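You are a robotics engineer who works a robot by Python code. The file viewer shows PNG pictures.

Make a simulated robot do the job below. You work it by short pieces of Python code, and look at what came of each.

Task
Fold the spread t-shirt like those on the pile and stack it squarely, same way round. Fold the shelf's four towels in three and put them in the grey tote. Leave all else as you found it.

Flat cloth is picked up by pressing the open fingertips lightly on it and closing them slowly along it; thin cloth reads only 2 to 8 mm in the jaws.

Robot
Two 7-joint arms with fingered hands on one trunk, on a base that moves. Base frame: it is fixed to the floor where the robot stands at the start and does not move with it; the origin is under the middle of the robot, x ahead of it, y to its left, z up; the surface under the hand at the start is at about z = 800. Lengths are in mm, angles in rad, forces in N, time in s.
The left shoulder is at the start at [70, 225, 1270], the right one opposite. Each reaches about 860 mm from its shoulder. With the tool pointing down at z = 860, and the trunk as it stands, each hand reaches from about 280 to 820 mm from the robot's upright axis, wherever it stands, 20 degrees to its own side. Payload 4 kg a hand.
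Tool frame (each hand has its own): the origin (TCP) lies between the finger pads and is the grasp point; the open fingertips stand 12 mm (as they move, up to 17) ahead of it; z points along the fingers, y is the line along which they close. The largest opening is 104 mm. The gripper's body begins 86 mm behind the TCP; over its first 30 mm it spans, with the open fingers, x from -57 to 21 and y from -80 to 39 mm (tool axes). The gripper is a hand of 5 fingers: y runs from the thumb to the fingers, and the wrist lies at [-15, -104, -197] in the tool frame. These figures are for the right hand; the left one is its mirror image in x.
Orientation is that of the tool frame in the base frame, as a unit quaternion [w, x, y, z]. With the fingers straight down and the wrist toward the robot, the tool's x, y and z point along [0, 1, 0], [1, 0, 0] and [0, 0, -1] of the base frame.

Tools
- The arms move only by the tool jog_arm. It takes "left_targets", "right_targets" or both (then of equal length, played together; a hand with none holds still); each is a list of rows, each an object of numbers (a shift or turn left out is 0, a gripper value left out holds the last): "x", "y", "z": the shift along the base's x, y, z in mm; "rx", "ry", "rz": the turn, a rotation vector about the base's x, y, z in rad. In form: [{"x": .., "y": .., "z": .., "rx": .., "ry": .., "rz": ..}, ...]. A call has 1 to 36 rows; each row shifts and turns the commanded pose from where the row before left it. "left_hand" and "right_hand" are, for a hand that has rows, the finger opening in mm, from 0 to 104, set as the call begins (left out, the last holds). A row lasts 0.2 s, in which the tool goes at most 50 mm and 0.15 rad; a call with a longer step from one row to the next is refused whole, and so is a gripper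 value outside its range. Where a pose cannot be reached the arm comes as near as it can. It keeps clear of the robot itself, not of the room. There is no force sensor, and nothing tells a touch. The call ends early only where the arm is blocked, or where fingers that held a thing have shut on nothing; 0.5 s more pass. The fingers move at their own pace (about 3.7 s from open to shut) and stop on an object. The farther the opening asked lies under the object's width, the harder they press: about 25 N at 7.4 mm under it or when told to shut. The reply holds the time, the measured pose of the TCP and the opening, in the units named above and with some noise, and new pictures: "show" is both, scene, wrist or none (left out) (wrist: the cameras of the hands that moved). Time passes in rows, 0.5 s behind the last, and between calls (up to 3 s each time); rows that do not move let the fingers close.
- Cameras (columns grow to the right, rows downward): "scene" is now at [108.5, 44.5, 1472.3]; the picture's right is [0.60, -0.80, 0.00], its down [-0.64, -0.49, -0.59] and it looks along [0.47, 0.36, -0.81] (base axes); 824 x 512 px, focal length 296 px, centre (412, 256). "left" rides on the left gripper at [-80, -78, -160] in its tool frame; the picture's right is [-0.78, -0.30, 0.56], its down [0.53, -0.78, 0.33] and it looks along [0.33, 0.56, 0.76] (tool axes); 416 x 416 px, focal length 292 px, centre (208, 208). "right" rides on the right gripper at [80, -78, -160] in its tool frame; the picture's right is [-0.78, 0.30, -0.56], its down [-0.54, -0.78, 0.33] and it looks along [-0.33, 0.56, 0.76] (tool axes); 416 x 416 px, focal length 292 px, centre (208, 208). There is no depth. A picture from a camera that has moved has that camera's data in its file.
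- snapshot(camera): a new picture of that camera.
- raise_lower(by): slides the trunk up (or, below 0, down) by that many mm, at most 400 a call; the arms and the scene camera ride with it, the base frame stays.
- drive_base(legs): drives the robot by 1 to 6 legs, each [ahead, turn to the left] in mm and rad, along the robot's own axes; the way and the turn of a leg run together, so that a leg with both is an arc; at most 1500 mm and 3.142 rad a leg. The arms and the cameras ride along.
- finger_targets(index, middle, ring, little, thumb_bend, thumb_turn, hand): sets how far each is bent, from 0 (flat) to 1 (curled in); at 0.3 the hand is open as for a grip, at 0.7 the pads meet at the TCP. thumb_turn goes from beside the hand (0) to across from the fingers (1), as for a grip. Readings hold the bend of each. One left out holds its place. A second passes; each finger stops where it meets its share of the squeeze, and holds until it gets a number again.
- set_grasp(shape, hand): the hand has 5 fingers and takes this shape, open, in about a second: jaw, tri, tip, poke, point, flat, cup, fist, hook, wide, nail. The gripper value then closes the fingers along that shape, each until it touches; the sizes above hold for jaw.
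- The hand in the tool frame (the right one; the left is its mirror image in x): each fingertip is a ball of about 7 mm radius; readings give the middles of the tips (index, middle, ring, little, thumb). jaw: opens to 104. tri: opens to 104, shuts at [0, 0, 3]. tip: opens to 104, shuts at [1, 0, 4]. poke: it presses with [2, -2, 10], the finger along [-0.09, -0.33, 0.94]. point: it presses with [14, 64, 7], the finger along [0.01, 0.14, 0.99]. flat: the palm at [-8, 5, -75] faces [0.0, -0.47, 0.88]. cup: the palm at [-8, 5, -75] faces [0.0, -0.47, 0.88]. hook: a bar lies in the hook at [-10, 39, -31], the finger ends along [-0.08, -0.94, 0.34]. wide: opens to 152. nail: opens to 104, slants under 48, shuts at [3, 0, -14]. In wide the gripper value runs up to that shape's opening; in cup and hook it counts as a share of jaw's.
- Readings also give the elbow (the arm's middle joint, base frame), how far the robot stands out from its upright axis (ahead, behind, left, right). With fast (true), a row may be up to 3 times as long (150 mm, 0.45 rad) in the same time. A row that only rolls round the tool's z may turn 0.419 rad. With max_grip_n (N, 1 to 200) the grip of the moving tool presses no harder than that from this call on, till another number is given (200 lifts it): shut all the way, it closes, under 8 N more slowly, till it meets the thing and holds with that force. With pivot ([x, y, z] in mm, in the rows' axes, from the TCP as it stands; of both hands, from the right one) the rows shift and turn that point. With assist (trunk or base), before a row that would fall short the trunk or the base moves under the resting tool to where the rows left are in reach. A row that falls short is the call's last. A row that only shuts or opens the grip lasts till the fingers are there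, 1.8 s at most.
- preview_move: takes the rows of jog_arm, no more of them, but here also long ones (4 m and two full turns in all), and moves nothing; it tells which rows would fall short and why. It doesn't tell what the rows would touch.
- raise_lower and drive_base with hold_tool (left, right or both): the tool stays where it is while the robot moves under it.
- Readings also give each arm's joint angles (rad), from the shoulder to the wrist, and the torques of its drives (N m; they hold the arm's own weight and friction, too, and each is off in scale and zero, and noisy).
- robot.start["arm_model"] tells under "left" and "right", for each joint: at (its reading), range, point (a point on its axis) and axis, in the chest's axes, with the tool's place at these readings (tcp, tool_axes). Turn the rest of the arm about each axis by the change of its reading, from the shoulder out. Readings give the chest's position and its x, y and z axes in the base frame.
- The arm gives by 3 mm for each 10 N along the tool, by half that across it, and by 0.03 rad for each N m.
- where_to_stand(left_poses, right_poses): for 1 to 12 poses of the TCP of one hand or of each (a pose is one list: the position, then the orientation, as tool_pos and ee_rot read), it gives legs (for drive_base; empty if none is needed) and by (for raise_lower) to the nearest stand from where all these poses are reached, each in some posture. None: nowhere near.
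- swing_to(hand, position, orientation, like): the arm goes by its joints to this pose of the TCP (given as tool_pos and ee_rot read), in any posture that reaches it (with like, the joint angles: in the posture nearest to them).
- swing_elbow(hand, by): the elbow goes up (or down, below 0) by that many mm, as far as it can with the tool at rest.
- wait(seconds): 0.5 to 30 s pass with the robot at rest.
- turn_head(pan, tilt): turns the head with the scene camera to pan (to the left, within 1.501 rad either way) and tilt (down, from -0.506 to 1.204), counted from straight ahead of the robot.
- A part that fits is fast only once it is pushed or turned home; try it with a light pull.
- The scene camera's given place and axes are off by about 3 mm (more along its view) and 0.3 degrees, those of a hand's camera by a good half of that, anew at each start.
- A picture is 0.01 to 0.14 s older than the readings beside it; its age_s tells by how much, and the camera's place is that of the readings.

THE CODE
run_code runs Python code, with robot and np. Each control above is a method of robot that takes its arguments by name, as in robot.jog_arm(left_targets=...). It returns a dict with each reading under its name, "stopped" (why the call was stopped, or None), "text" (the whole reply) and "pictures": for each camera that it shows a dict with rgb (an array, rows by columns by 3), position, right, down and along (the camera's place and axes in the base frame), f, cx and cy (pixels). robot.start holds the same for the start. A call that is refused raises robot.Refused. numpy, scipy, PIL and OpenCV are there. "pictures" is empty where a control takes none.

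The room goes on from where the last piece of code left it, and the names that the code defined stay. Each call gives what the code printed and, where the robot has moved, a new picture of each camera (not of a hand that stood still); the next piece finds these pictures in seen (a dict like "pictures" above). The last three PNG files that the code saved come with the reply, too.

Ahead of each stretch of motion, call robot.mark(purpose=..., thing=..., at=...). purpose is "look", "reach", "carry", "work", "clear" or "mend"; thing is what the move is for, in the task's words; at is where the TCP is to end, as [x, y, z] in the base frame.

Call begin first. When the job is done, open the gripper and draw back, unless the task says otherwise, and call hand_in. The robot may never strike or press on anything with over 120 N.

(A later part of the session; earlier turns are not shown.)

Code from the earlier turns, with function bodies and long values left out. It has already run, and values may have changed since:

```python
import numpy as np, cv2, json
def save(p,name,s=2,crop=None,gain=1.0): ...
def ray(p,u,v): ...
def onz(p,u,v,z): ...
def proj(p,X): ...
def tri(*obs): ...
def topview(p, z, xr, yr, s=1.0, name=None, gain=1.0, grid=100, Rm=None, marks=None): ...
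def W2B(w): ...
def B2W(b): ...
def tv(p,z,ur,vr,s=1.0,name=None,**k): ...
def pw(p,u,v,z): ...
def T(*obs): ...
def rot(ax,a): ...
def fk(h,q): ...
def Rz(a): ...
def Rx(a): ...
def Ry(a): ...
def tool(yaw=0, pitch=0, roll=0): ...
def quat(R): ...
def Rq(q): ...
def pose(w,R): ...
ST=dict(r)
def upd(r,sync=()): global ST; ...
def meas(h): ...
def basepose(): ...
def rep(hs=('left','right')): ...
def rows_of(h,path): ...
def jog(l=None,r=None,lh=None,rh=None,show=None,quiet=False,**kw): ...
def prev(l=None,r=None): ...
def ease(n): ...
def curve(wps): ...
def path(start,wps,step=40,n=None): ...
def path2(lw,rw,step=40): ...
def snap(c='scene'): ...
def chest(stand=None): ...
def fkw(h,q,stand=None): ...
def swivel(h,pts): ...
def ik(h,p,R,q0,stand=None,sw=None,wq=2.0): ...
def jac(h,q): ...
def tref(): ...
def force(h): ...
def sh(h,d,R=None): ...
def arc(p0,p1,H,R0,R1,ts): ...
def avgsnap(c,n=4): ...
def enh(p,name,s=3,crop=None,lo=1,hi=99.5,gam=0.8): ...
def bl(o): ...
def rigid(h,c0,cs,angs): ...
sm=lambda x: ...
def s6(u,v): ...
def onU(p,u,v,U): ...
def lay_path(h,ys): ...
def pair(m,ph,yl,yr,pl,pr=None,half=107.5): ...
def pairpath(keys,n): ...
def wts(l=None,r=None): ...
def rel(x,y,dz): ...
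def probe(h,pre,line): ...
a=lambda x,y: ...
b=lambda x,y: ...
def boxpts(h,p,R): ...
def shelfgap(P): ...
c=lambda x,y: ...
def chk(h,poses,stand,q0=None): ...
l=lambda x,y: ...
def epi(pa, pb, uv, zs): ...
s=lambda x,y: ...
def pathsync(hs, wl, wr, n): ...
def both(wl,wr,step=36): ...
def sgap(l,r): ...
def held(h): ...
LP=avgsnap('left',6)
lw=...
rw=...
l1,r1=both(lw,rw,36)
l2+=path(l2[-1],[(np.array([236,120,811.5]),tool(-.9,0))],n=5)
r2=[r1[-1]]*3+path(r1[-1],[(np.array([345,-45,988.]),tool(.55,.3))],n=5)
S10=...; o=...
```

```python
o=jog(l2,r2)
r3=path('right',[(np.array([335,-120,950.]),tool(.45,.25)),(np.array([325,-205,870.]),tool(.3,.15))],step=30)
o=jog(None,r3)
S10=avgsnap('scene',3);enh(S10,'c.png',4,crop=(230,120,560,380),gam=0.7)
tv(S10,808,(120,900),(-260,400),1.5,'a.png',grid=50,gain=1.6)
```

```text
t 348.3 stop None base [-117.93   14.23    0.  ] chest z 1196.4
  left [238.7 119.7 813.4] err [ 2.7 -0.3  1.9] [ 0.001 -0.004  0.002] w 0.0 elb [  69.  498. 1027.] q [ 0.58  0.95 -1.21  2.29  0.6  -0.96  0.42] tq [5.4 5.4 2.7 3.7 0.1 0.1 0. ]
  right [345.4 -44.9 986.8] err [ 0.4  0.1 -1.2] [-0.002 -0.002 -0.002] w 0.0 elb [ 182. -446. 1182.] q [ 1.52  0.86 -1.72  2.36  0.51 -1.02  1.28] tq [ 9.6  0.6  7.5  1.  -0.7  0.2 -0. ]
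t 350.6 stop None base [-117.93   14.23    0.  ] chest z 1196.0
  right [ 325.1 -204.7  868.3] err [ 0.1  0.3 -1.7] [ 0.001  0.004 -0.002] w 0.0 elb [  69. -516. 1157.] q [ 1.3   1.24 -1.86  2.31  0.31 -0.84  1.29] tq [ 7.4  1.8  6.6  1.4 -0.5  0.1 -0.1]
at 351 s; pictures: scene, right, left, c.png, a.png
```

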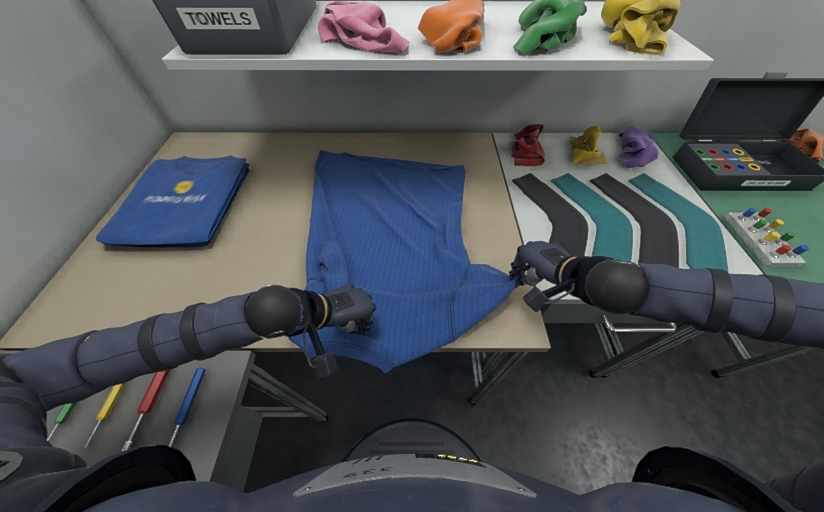

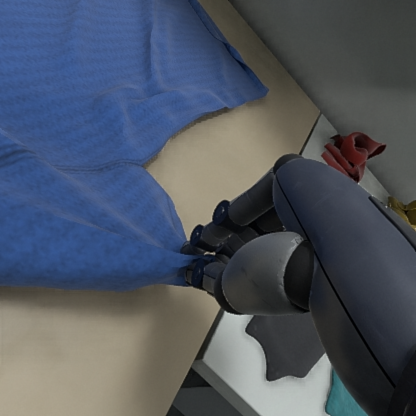

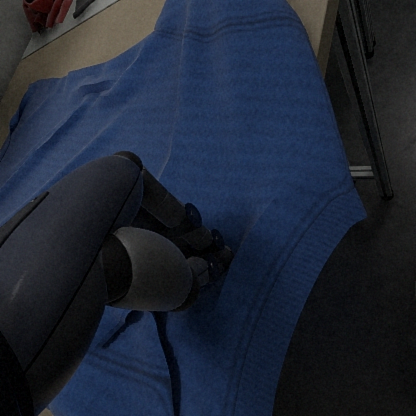

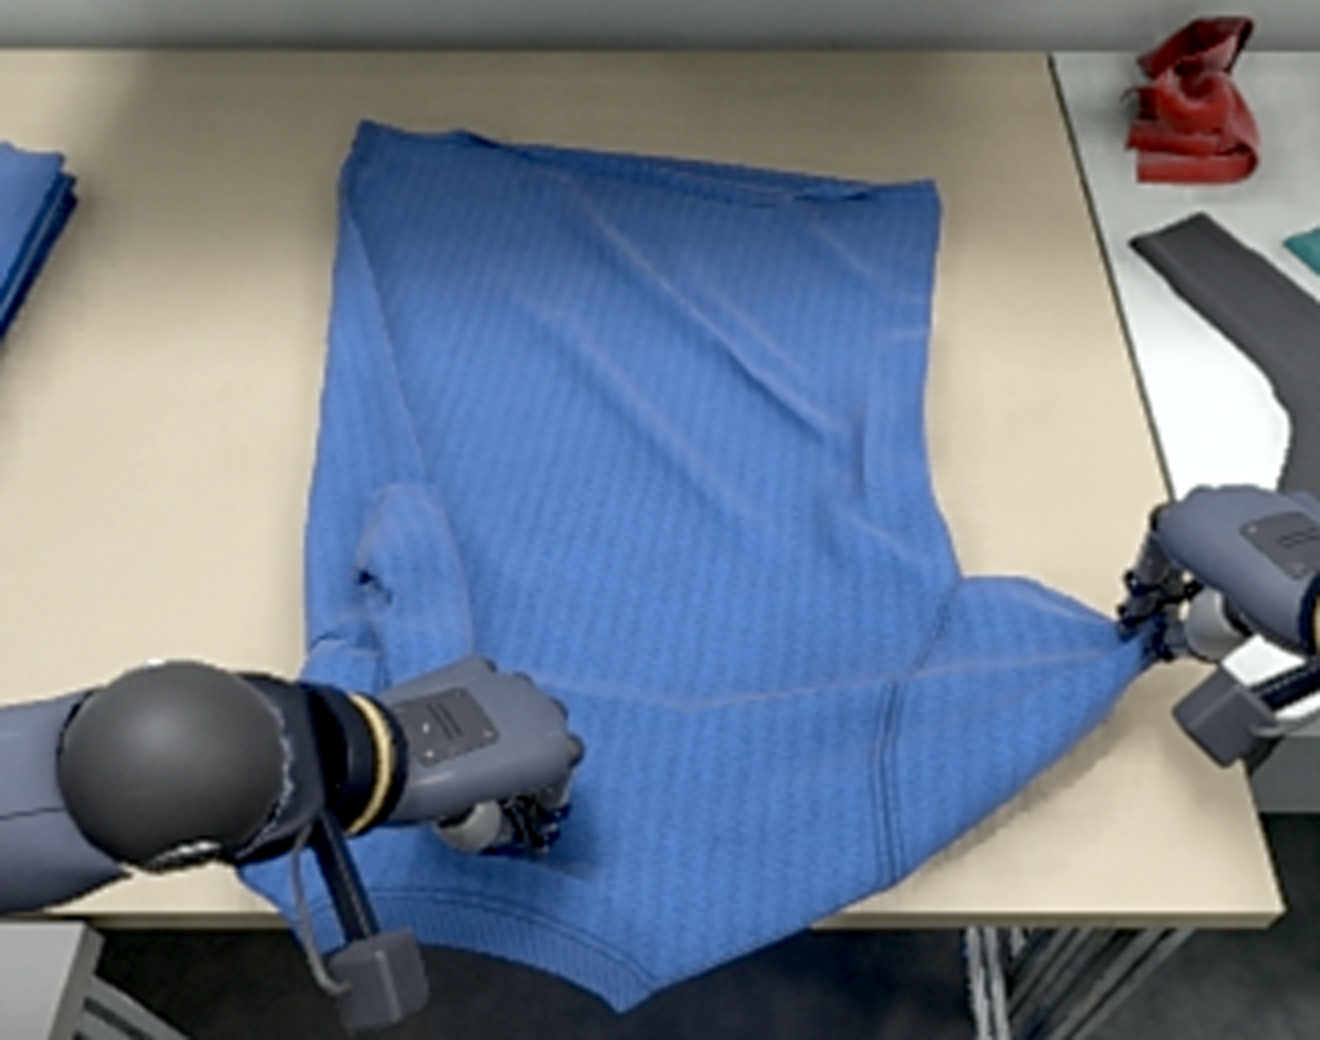

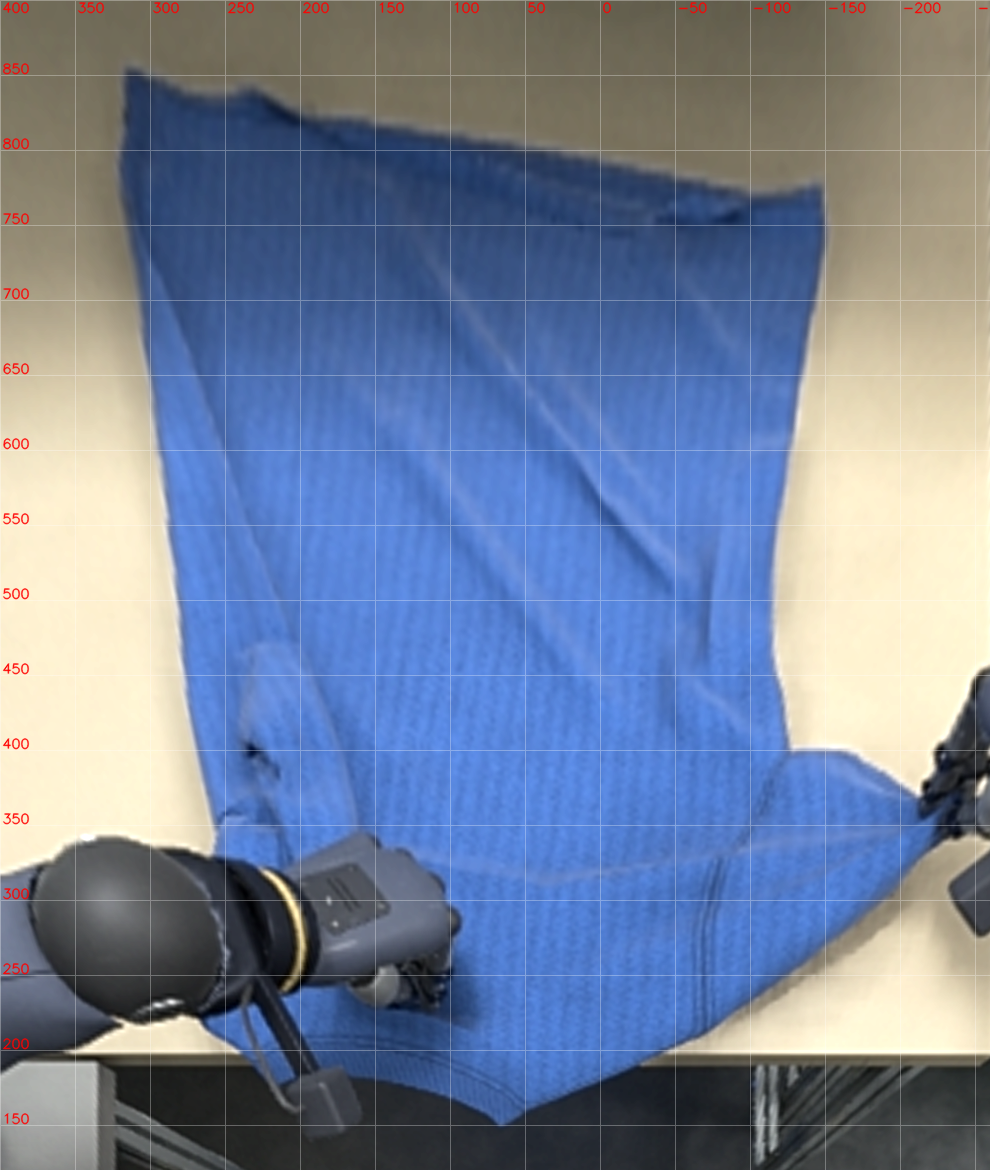

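```python
robot.mark(purpose='work',thing='t-shirt sides',at=list(W2B([352,148,834])))
lw=[(np.array([240,121,840.]),tool(-.9,0)),(np.array([275,190,900.]),tool(-.8,0.03)),(np.array([380,320,915.]),tool(-.5,.05)),(np.array([470,375,905.]),tool(-.25,.05)),(np.array([540,370,890.]),tool(-.1,.05))]
rw=[(np.array([324,-175,905.]),tool(.35,.18)),(np.array([328,-105,968.]),tool(.45,.25)),(np.array([335,-22,995.]),tool(.6,.3)),(np.array([344,65,935.]),tool(.75,.22)),(np.array([352,147,834.]),tool(.9,.15))]
l1,r1=both(lw,rw,30)
o=prev(l1,r1)
if 'every row' in o['text']:
    o=jog(l1[:4],r1[:4],quiet=True) if False else None
    o=jog(l1,r1)
    S10=avgsnap('scene',3)
    tv(S10,810,(120,900),(-200,400),1.6,'a.png',grid=50,gain=1.6)
```

```text
every row is in reach
left fingertips at the last pose, as now bent (base frame): [[358.0, 546.0, 886.0], [350.0, 564.0, 886.0], [346.0, 578.0, 889.0], [343.0, 593.0, 902.0], [354.0, 553.0, 888.0]]
right fingertips at the last pose, as now bent (base frame): [[262.0, 282.0, 829.0], [280.0, 273.0, 830.0], [295.0, 265.0, 833.0], [309.0, 260.0, 845.0], [267.0, 268.0, 829.0]]
t 356.6 stop None base [-117.93   14.23    0.  ] chest z 1194.4
  left [541.2 370.7 889.7] err [ 1.2  0.7 -0.3] [0.002 0.004 0.002] w 0.0 elb [ 134.  491. 1085.] q [ 0.98  0.92 -1.01  1.39  1.   -0.92  0.35] tq [14.   5.5  6.9  3.  -0.3  0.8  0. ]
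  right [352.5 147.9 832.7] err [ 0.5  0.9 -1.3] [ 0.001  0.002 -0.002] w 0.0 elb [ 266. -260. 1110.] q [ 1.33  0.21 -1.87  1.71  0.55 -0.74  1.1 ] tq [11.5 -0.7  8.2  1.6 -0.6  0.4  0. ]
at 357 s; pictures: scene, right, left, a.png
```

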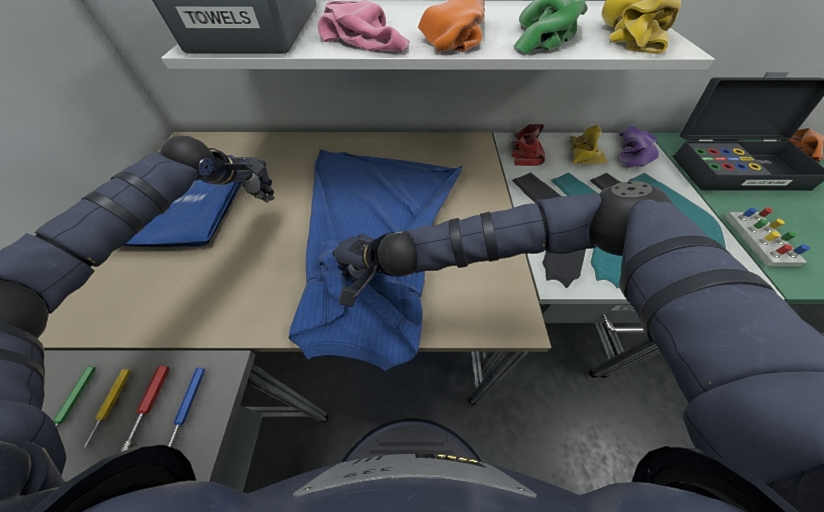

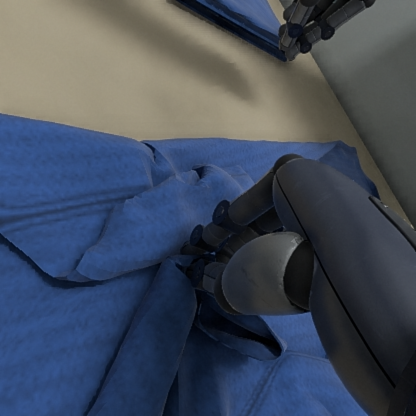

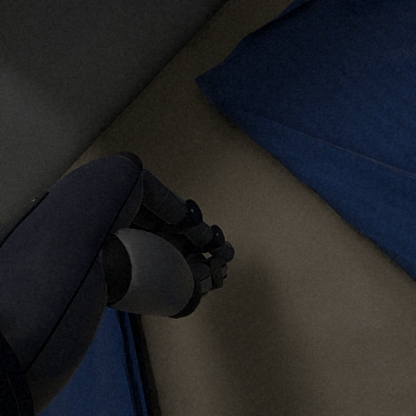

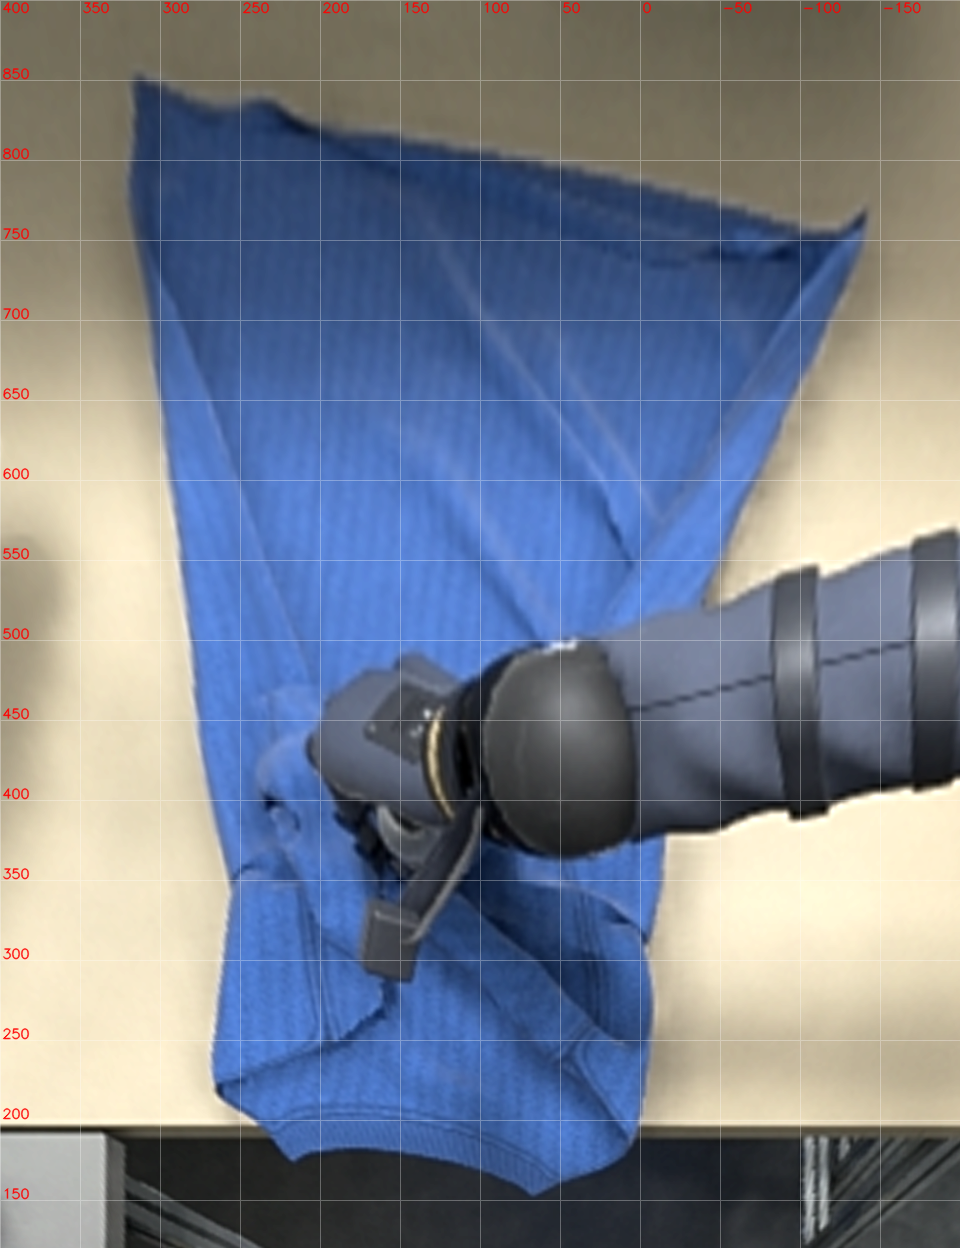

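```python
robot.mark(purpose='clear',thing='t-shirt sides',at=list(W2B([355,140,885])))
o=jog(None,[sh('right',[0,0,2]),sh('right',[0,0,5])],rh=34,quiet=True)
robot.mark(purpose='reach',thing='t-shirt hem corners',at=list(W2B([806,295,850])))
l1,r1=both([(np.array([550,360,890.]),tool(-.2,.05)),(np.array([590,315,885.]),tool(-.45,0))],[(np.array([356,138,885.]),tool(.85,.12)),(np.array([510,-95,890.]),tool(.3,0))],40)
o=jog(l1,r1,lh=36,rh=36,quiet=True)
o=robot.drive_base(legs=[[190,0]]);upd(o,('left','right'));rep()
S10=avgsnap('scene',3)
tv(S10,810,(120,900),(-200,400),1.6,'a.png',grid=50,gain=1.6)
RP=avgsnap('right',3);enh(RP,'b.png',3,gam=0.7)
LP=avgsnap('left',6);enh(LP,'c.png',3,gam=0.7)
```

```text
t 363.1 stop None base [75.42 13.89  0.  ] chest z 1195.5
  left [786.3 317.7 883.2] err [0. 0. 0.] [0. 0. 0.] w 35.4 elb [ 392.  431. 1085.] q [ 1.11  0.66 -1.01  1.    1.28 -0.96 -0.26] tq [17.   3.6  5.8  3.   0.2  0.6 -0. ]
  right [706.8 -93.  887.8] err [0. 0. 0.] [0. 0. 0.] w 36.6 elb [ 430. -377. 1173.] q [ 1.51  0.59 -1.82  1.57  0.97 -0.84  0.97] tq [13.1  0.3  7.8 -0.  -0.3  0.6 -0.1]
at 363 s; pictures: scene, right, left, a.png, b.png, c.png
```

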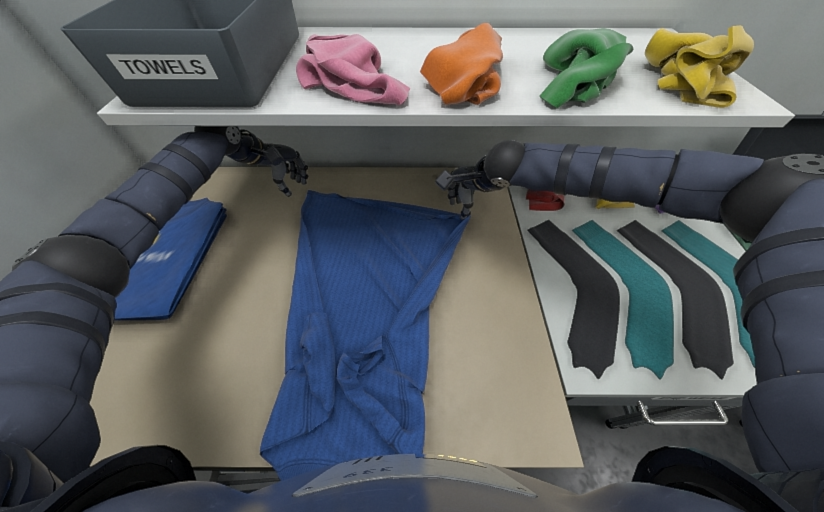

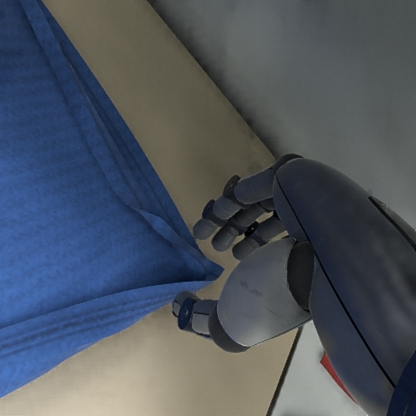

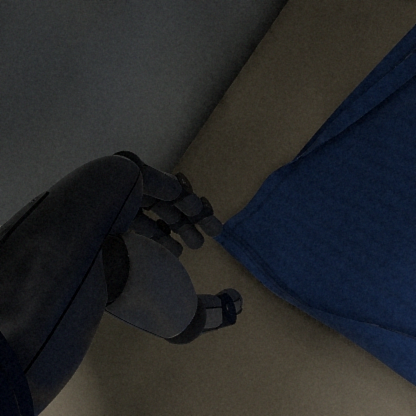

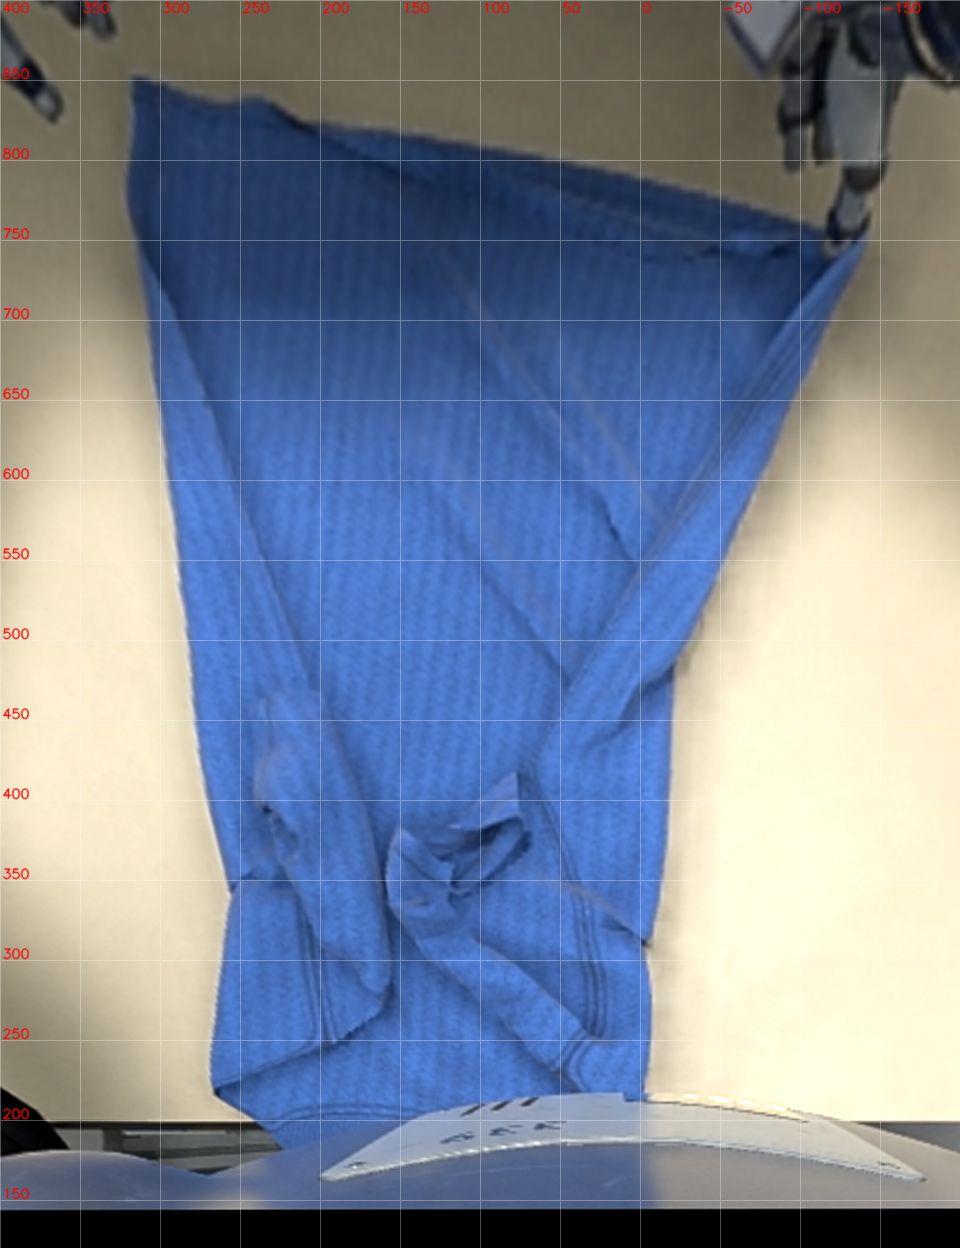

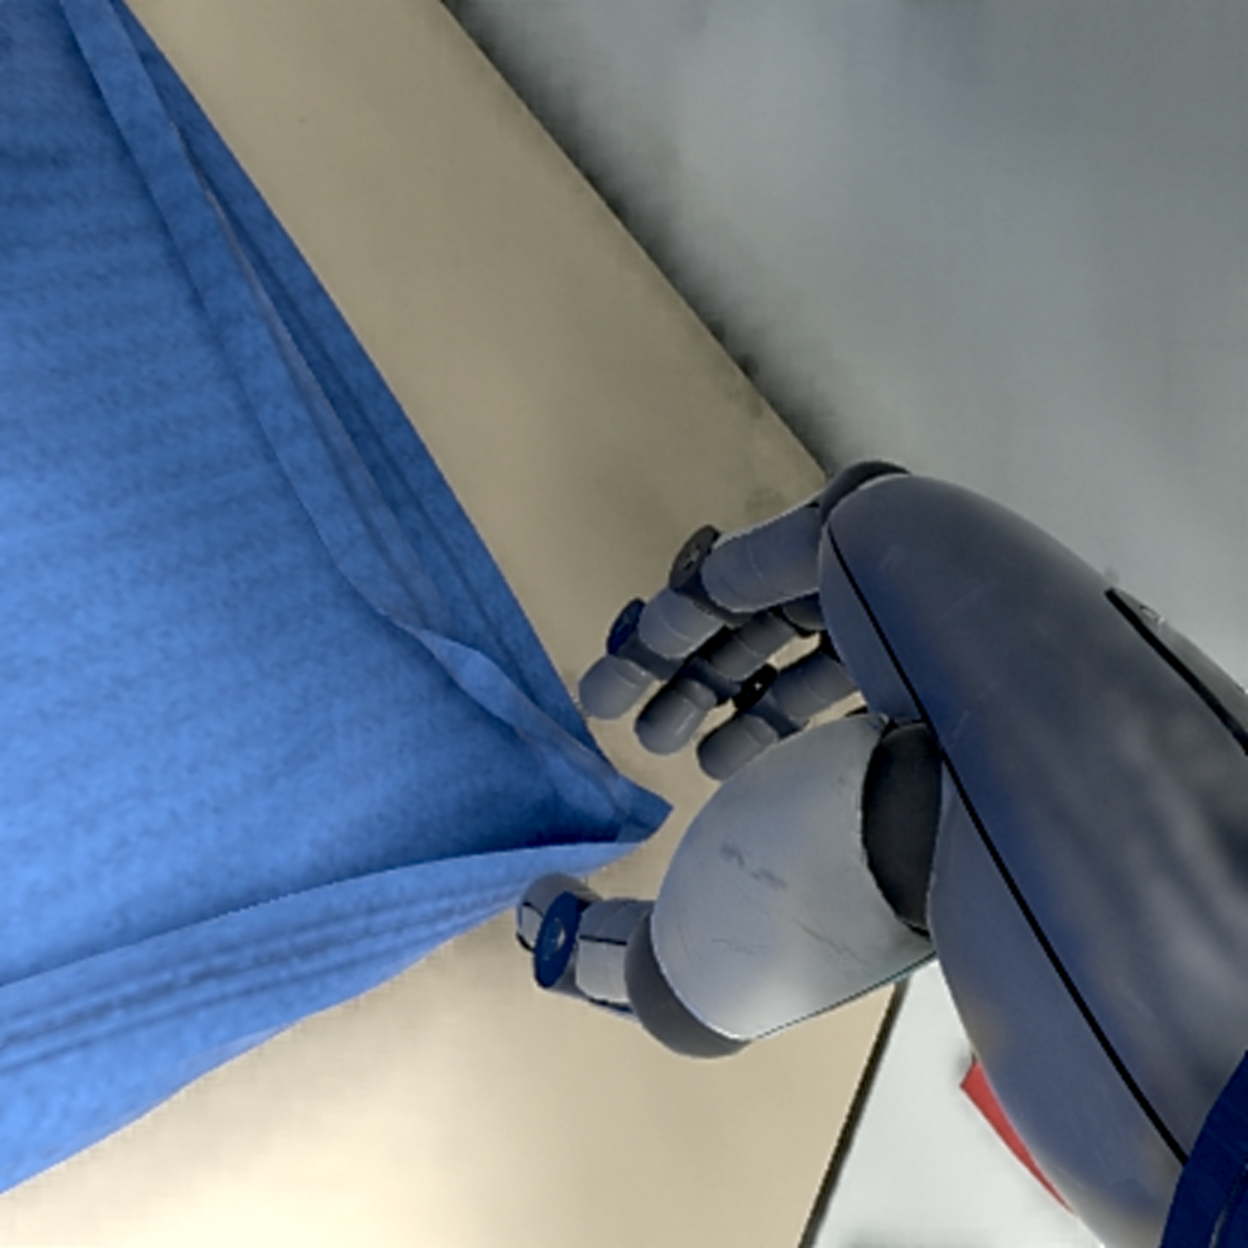

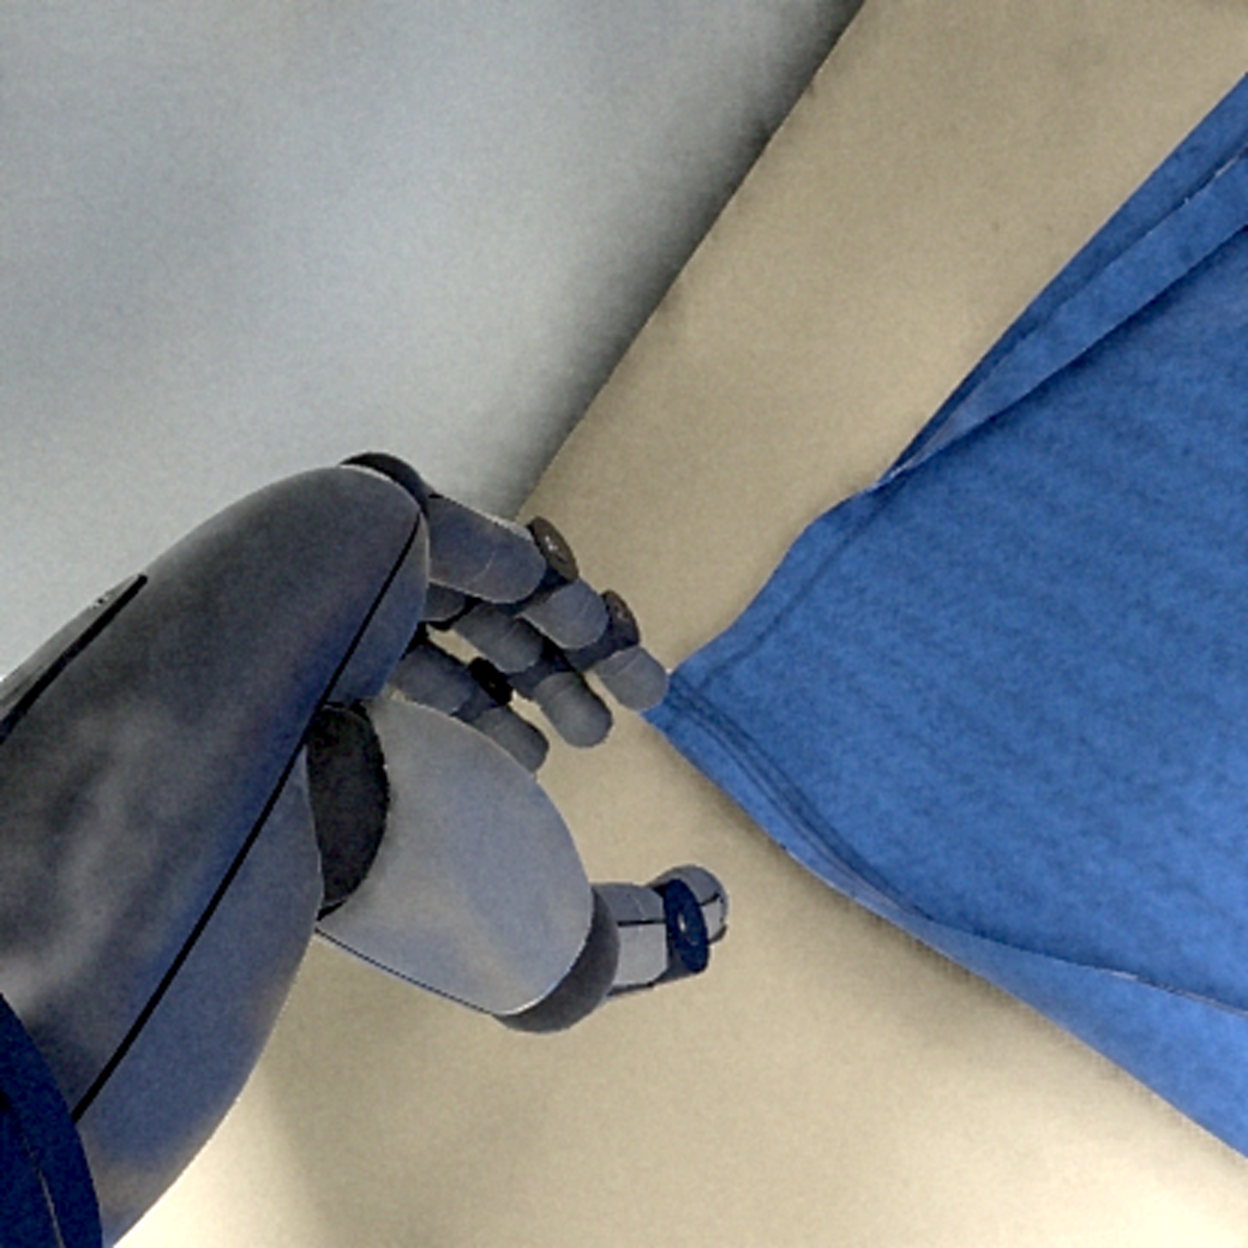

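```python
import inspect
S11=snap('scene')
save(S11,'s11.png',2)
tv(S11,803,(120,980),(-300,500),1.2,'tv11.png',grid=50)
rep()
```

```text
t 363.1 stop None base [75.42 13.89  0.  ] chest z 1195.5
  left [786.3 317.7 883.2] err [0. 0. 0.] [0. 0. 0.] w 35.4 elb [ 392.  431. 1085.] q [ 1.11  0.66 -1.01  1.    1.28 -0.96 -0.26] tq [17.   3.6  5.8  3.   0.2  0.6 -0. ]
  right [706.8 -93.  887.8] err [0. 0. 0.] [0. 0. 0.] w 36.6 elb [ 430. -377. 1173.] q [ 1.51  0.59 -1.82  1.57  0.97 -0.84  0.97] tq [13.1  0.3  7.8 -0.  -0.3  0.6 -0.1]
at 363 s; pictures: s11.png, tv11.png
```

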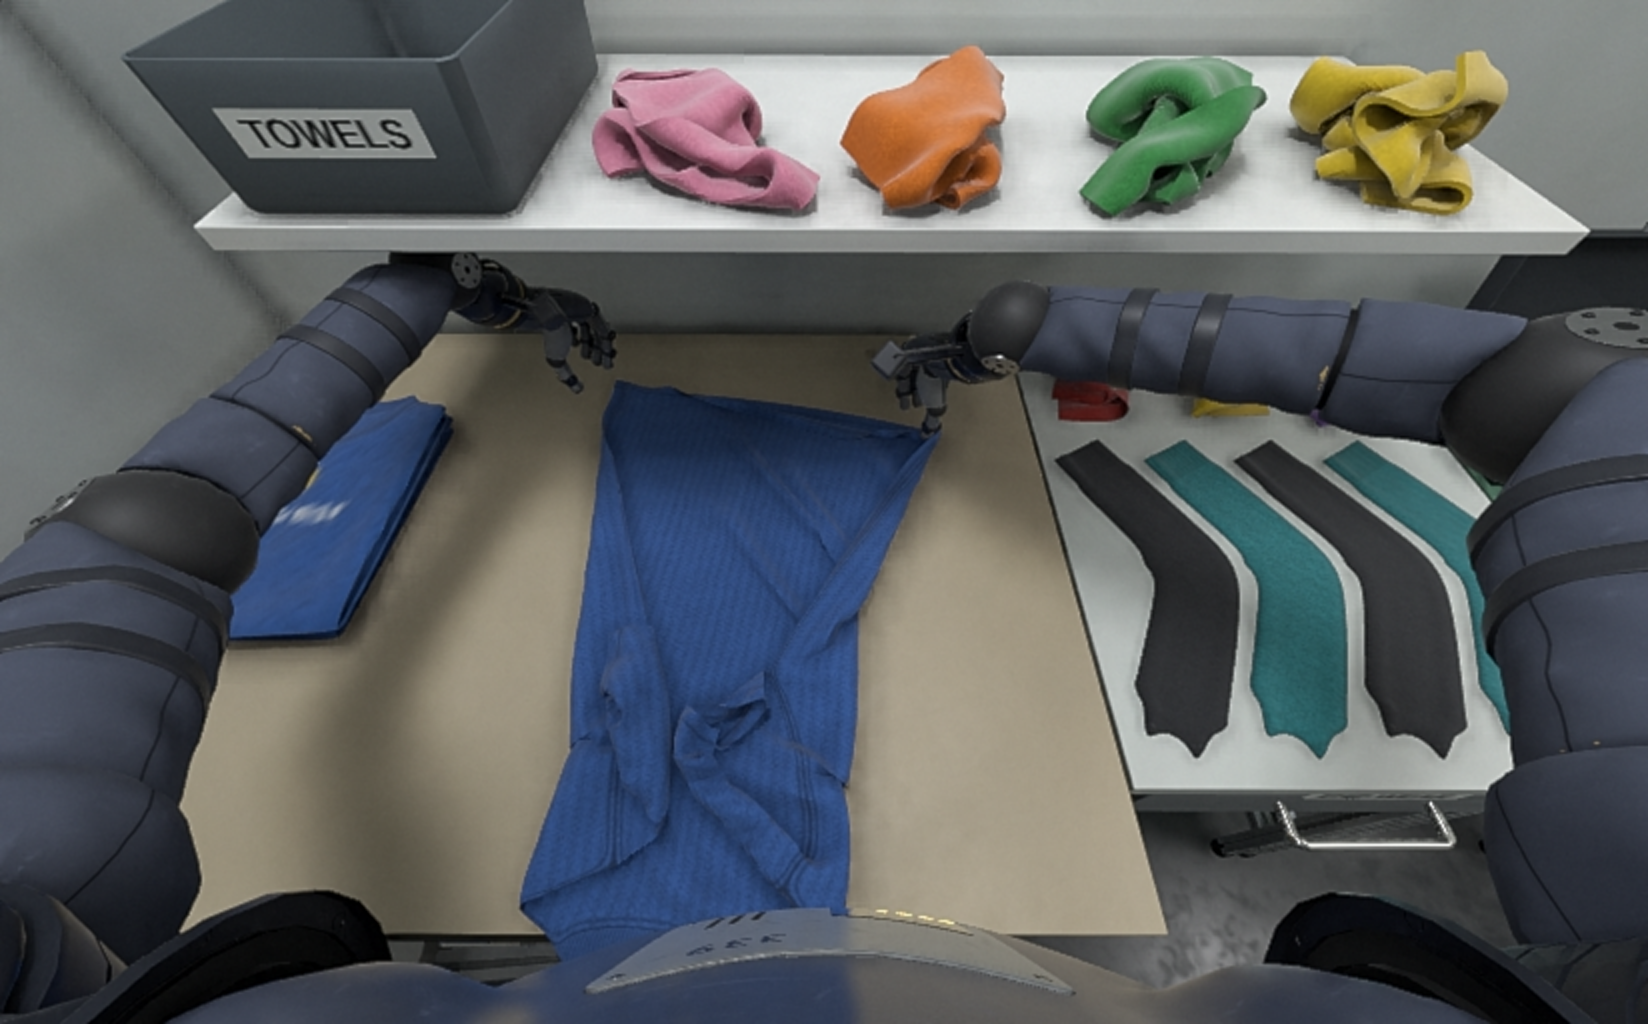

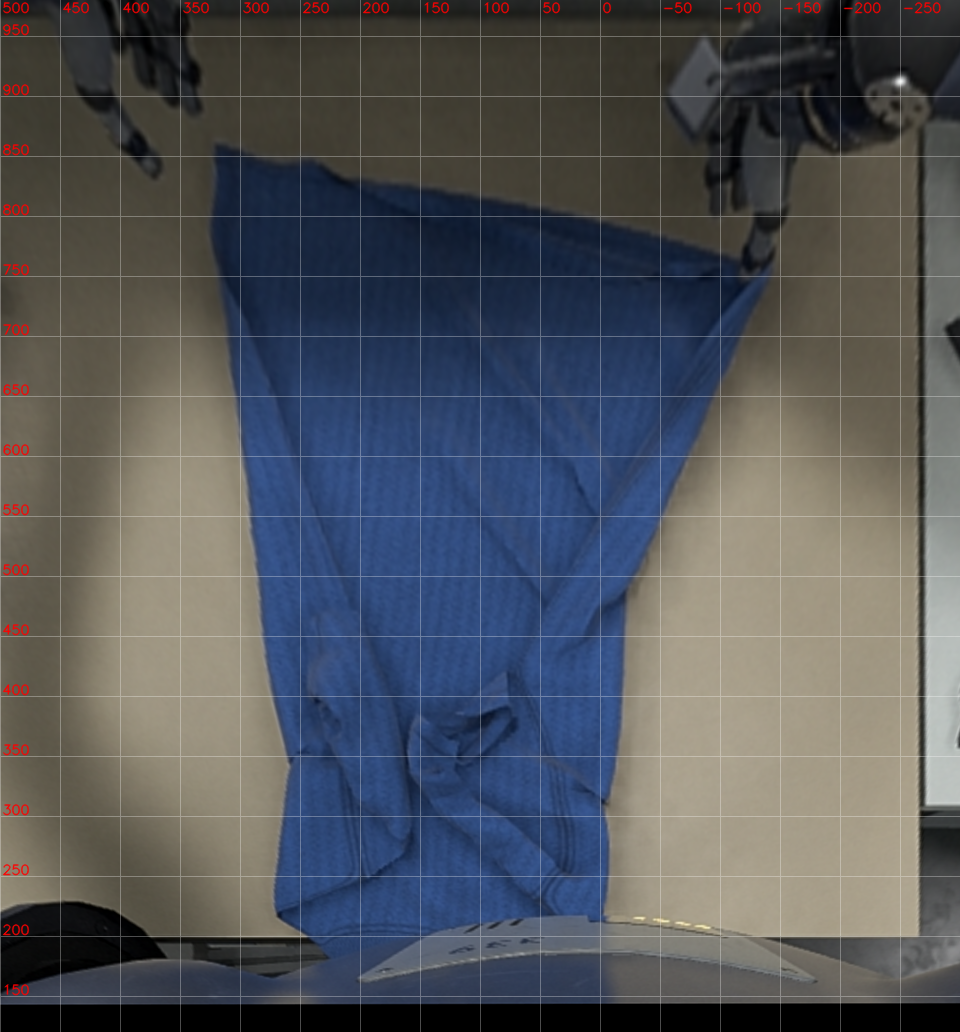

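```python
Lc=avgsnap('left',4); Rc=avgsnap('right',3)
enh(Lc,'l.png',2); enh(Rc,'r.png',2)
lw=[(np.array([803,298,845.]),tool(-0.6,0)),(np.array([806,295,811.]),tool(-0.6,0))]
rw=[(np.array([726,-97,845.]),tool(0.25,0)),(np.array([728,-97,811.]),tool(0.25,0))]
l,r=both(lw,rw,25); print(len(l),sgap(l,r)); o=prev(l,r)
print(ST['left_fingertips'],ST['right_fingertips'])
```

```text
5 [47, 63, 87, 108, 117]
every row is in reach
left fingertips at the last pose, as now bent (base frame): [[650.0, 574.0, 808.0], [654.0, 590.0, 809.0], [657.0, 607.0, 812.0], [663.0, 621.0, 824.0], [602.0, 591.0, 809.0]]
right fingertips at the last pose, as now bent (base frame): [[724.0, 213.0, 808.0], [734.0, 199.0, 808.0], [745.0, 187.0, 812.0], [755.0, 175.0, 824.0], [687.0, 177.0, 809.0]]
[[-6.0, 25.1, 3.2], [10.5, 25.1, 3.1], [27.2, 24.7, -0.1], [43.7, 28.4, -12.0], [1.0, -26.3, 2.2]] [[6.2, 25.4, 4.2], [-11.3, 25.2, 3.7], [-26.6, 26.7, -0.8], [-43.4, 27.0, -11.8], [0.2, -25.7, 3.2]]
at 363 s; pictures: scene, l.png, r.png
```

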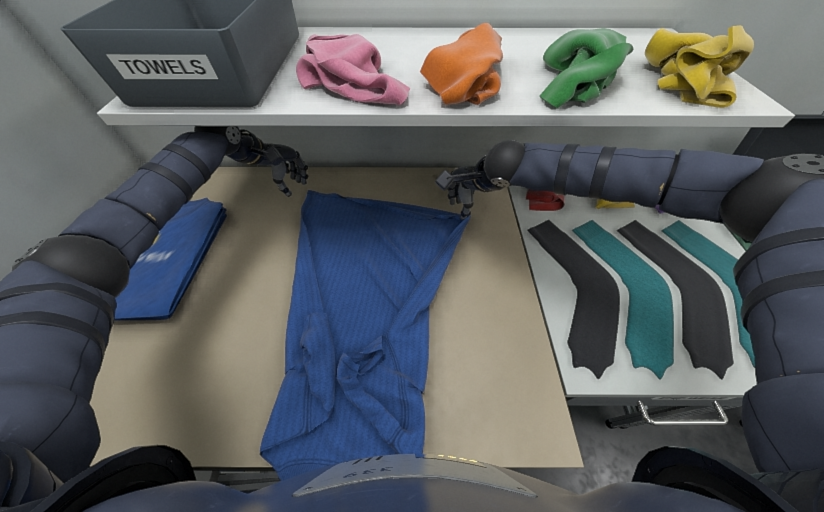

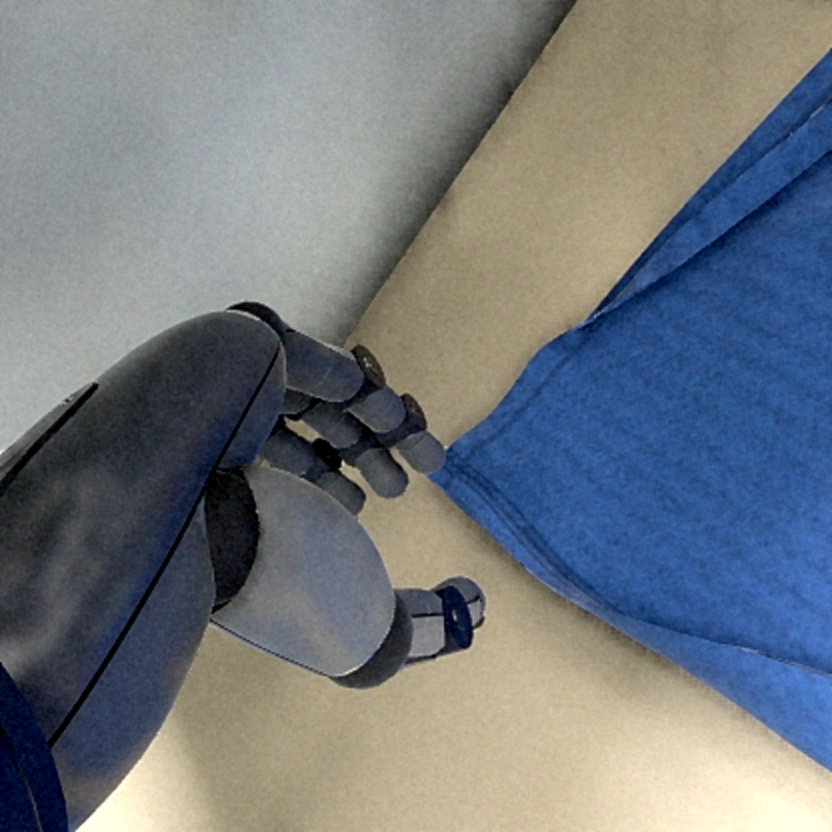

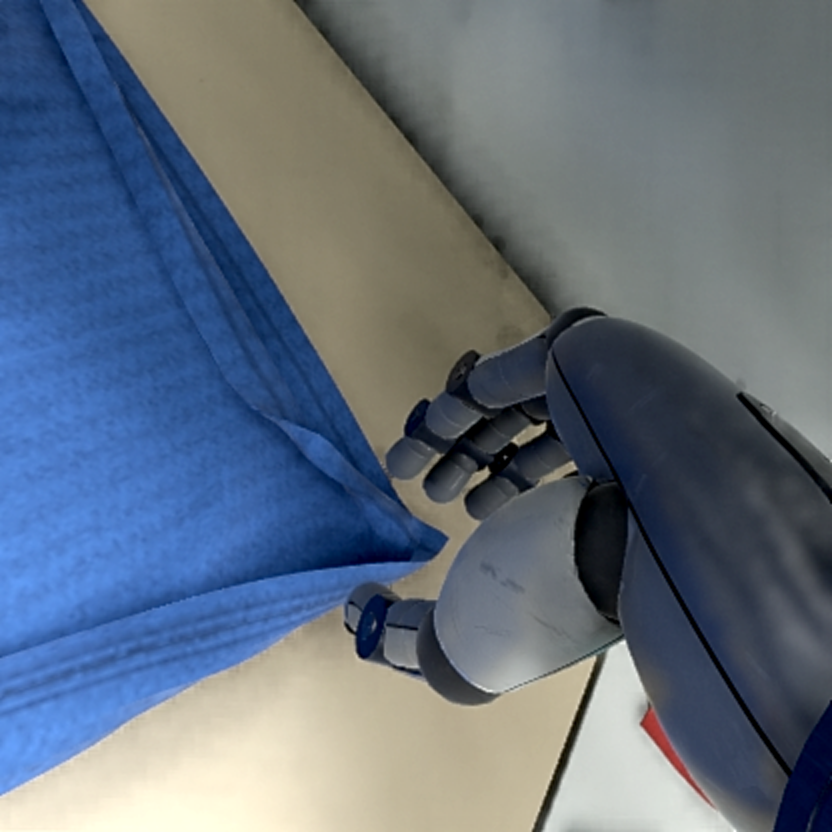

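```python
robot.mark(purpose='reach',thing='t-shirt hem corners',at=list(W2B([806,295,811])))
o=jog(l,r)
o=jog([l[-1]]*2,[r[-1]]*2,lh=0,rh=0,show='wrist')
print(held('left'),held('right'),ST['left_fingertips'],ST['right_fingertips'])
enh(avgsnap('left',3),'l.png',2); enh(snap('right'),'r.png',2)
```

```text
t 364.6 stop None base [75.42 13.89  0.  ] chest z 1195.7
  left [804.7 294.9 814.2] err [-1.3 -0.1  3.2] [-0.002 -0.009 -0.002] w 35.5 elb [ 421.  367. 1065.] q [ 1.09  0.44 -0.95  0.6   1.42 -0.89 -0.72] tq [15.7  2.6  2.5  3.4  0.2  0.2  0. ]
  right [726.8 -96.9 815. ] err [-1.2  0.1  4. ] [ 0.001 -0.007 -0.001] w 36.6 elb [ 438. -351. 1132.] q [ 1.37  0.5  -1.84  1.37  0.87 -0.73  1.02] tq [12.   0.4  5.9  0.2 -0.2  0.1 -0.1]
t 367.4 stop None base [75.42 13.89  0.  ] chest z 1195.5
  left [804.1 295.1 814.7] err [-1.9  0.1  3.7] [-0.002 -0.009 -0.002] w 0.0 elb [ 421.  368. 1065.] q [ 1.09  0.44 -0.95  0.6   1.42 -0.89 -0.72] tq [15.5  2.8  2.8  2.7  0.   0.4 -0. ]
  right [725.9 -96.3 814.6] err [-2.1  0.7  3.6] [ 0.001 -0.007 -0.001] w 0.0 elb [ 438. -351. 1131.] q [ 1.37  0.5  -1.84  1.37  0.87 -0.73  1.03] tq [12.   0.4  6.   0.1 -0.5  0.1 -0.1]
True True [[-6.2, 4.9, 4.7], [9.5, 5.2, 4.1], [28.1, 0.3, 1.0], [42.9, 1.8, -12.9], [0.2, -9.8, 4.3]] [[7.7, -1.7, 3.2], [-13.1, 1.9, 3.6], [-27.3, -0.5, 0.2], [-43.2, 2.1, -11.4], [-0.5, -7.3, 1.4]]
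at 369 s; pictures: scene, right, left, l.png, r.png
```

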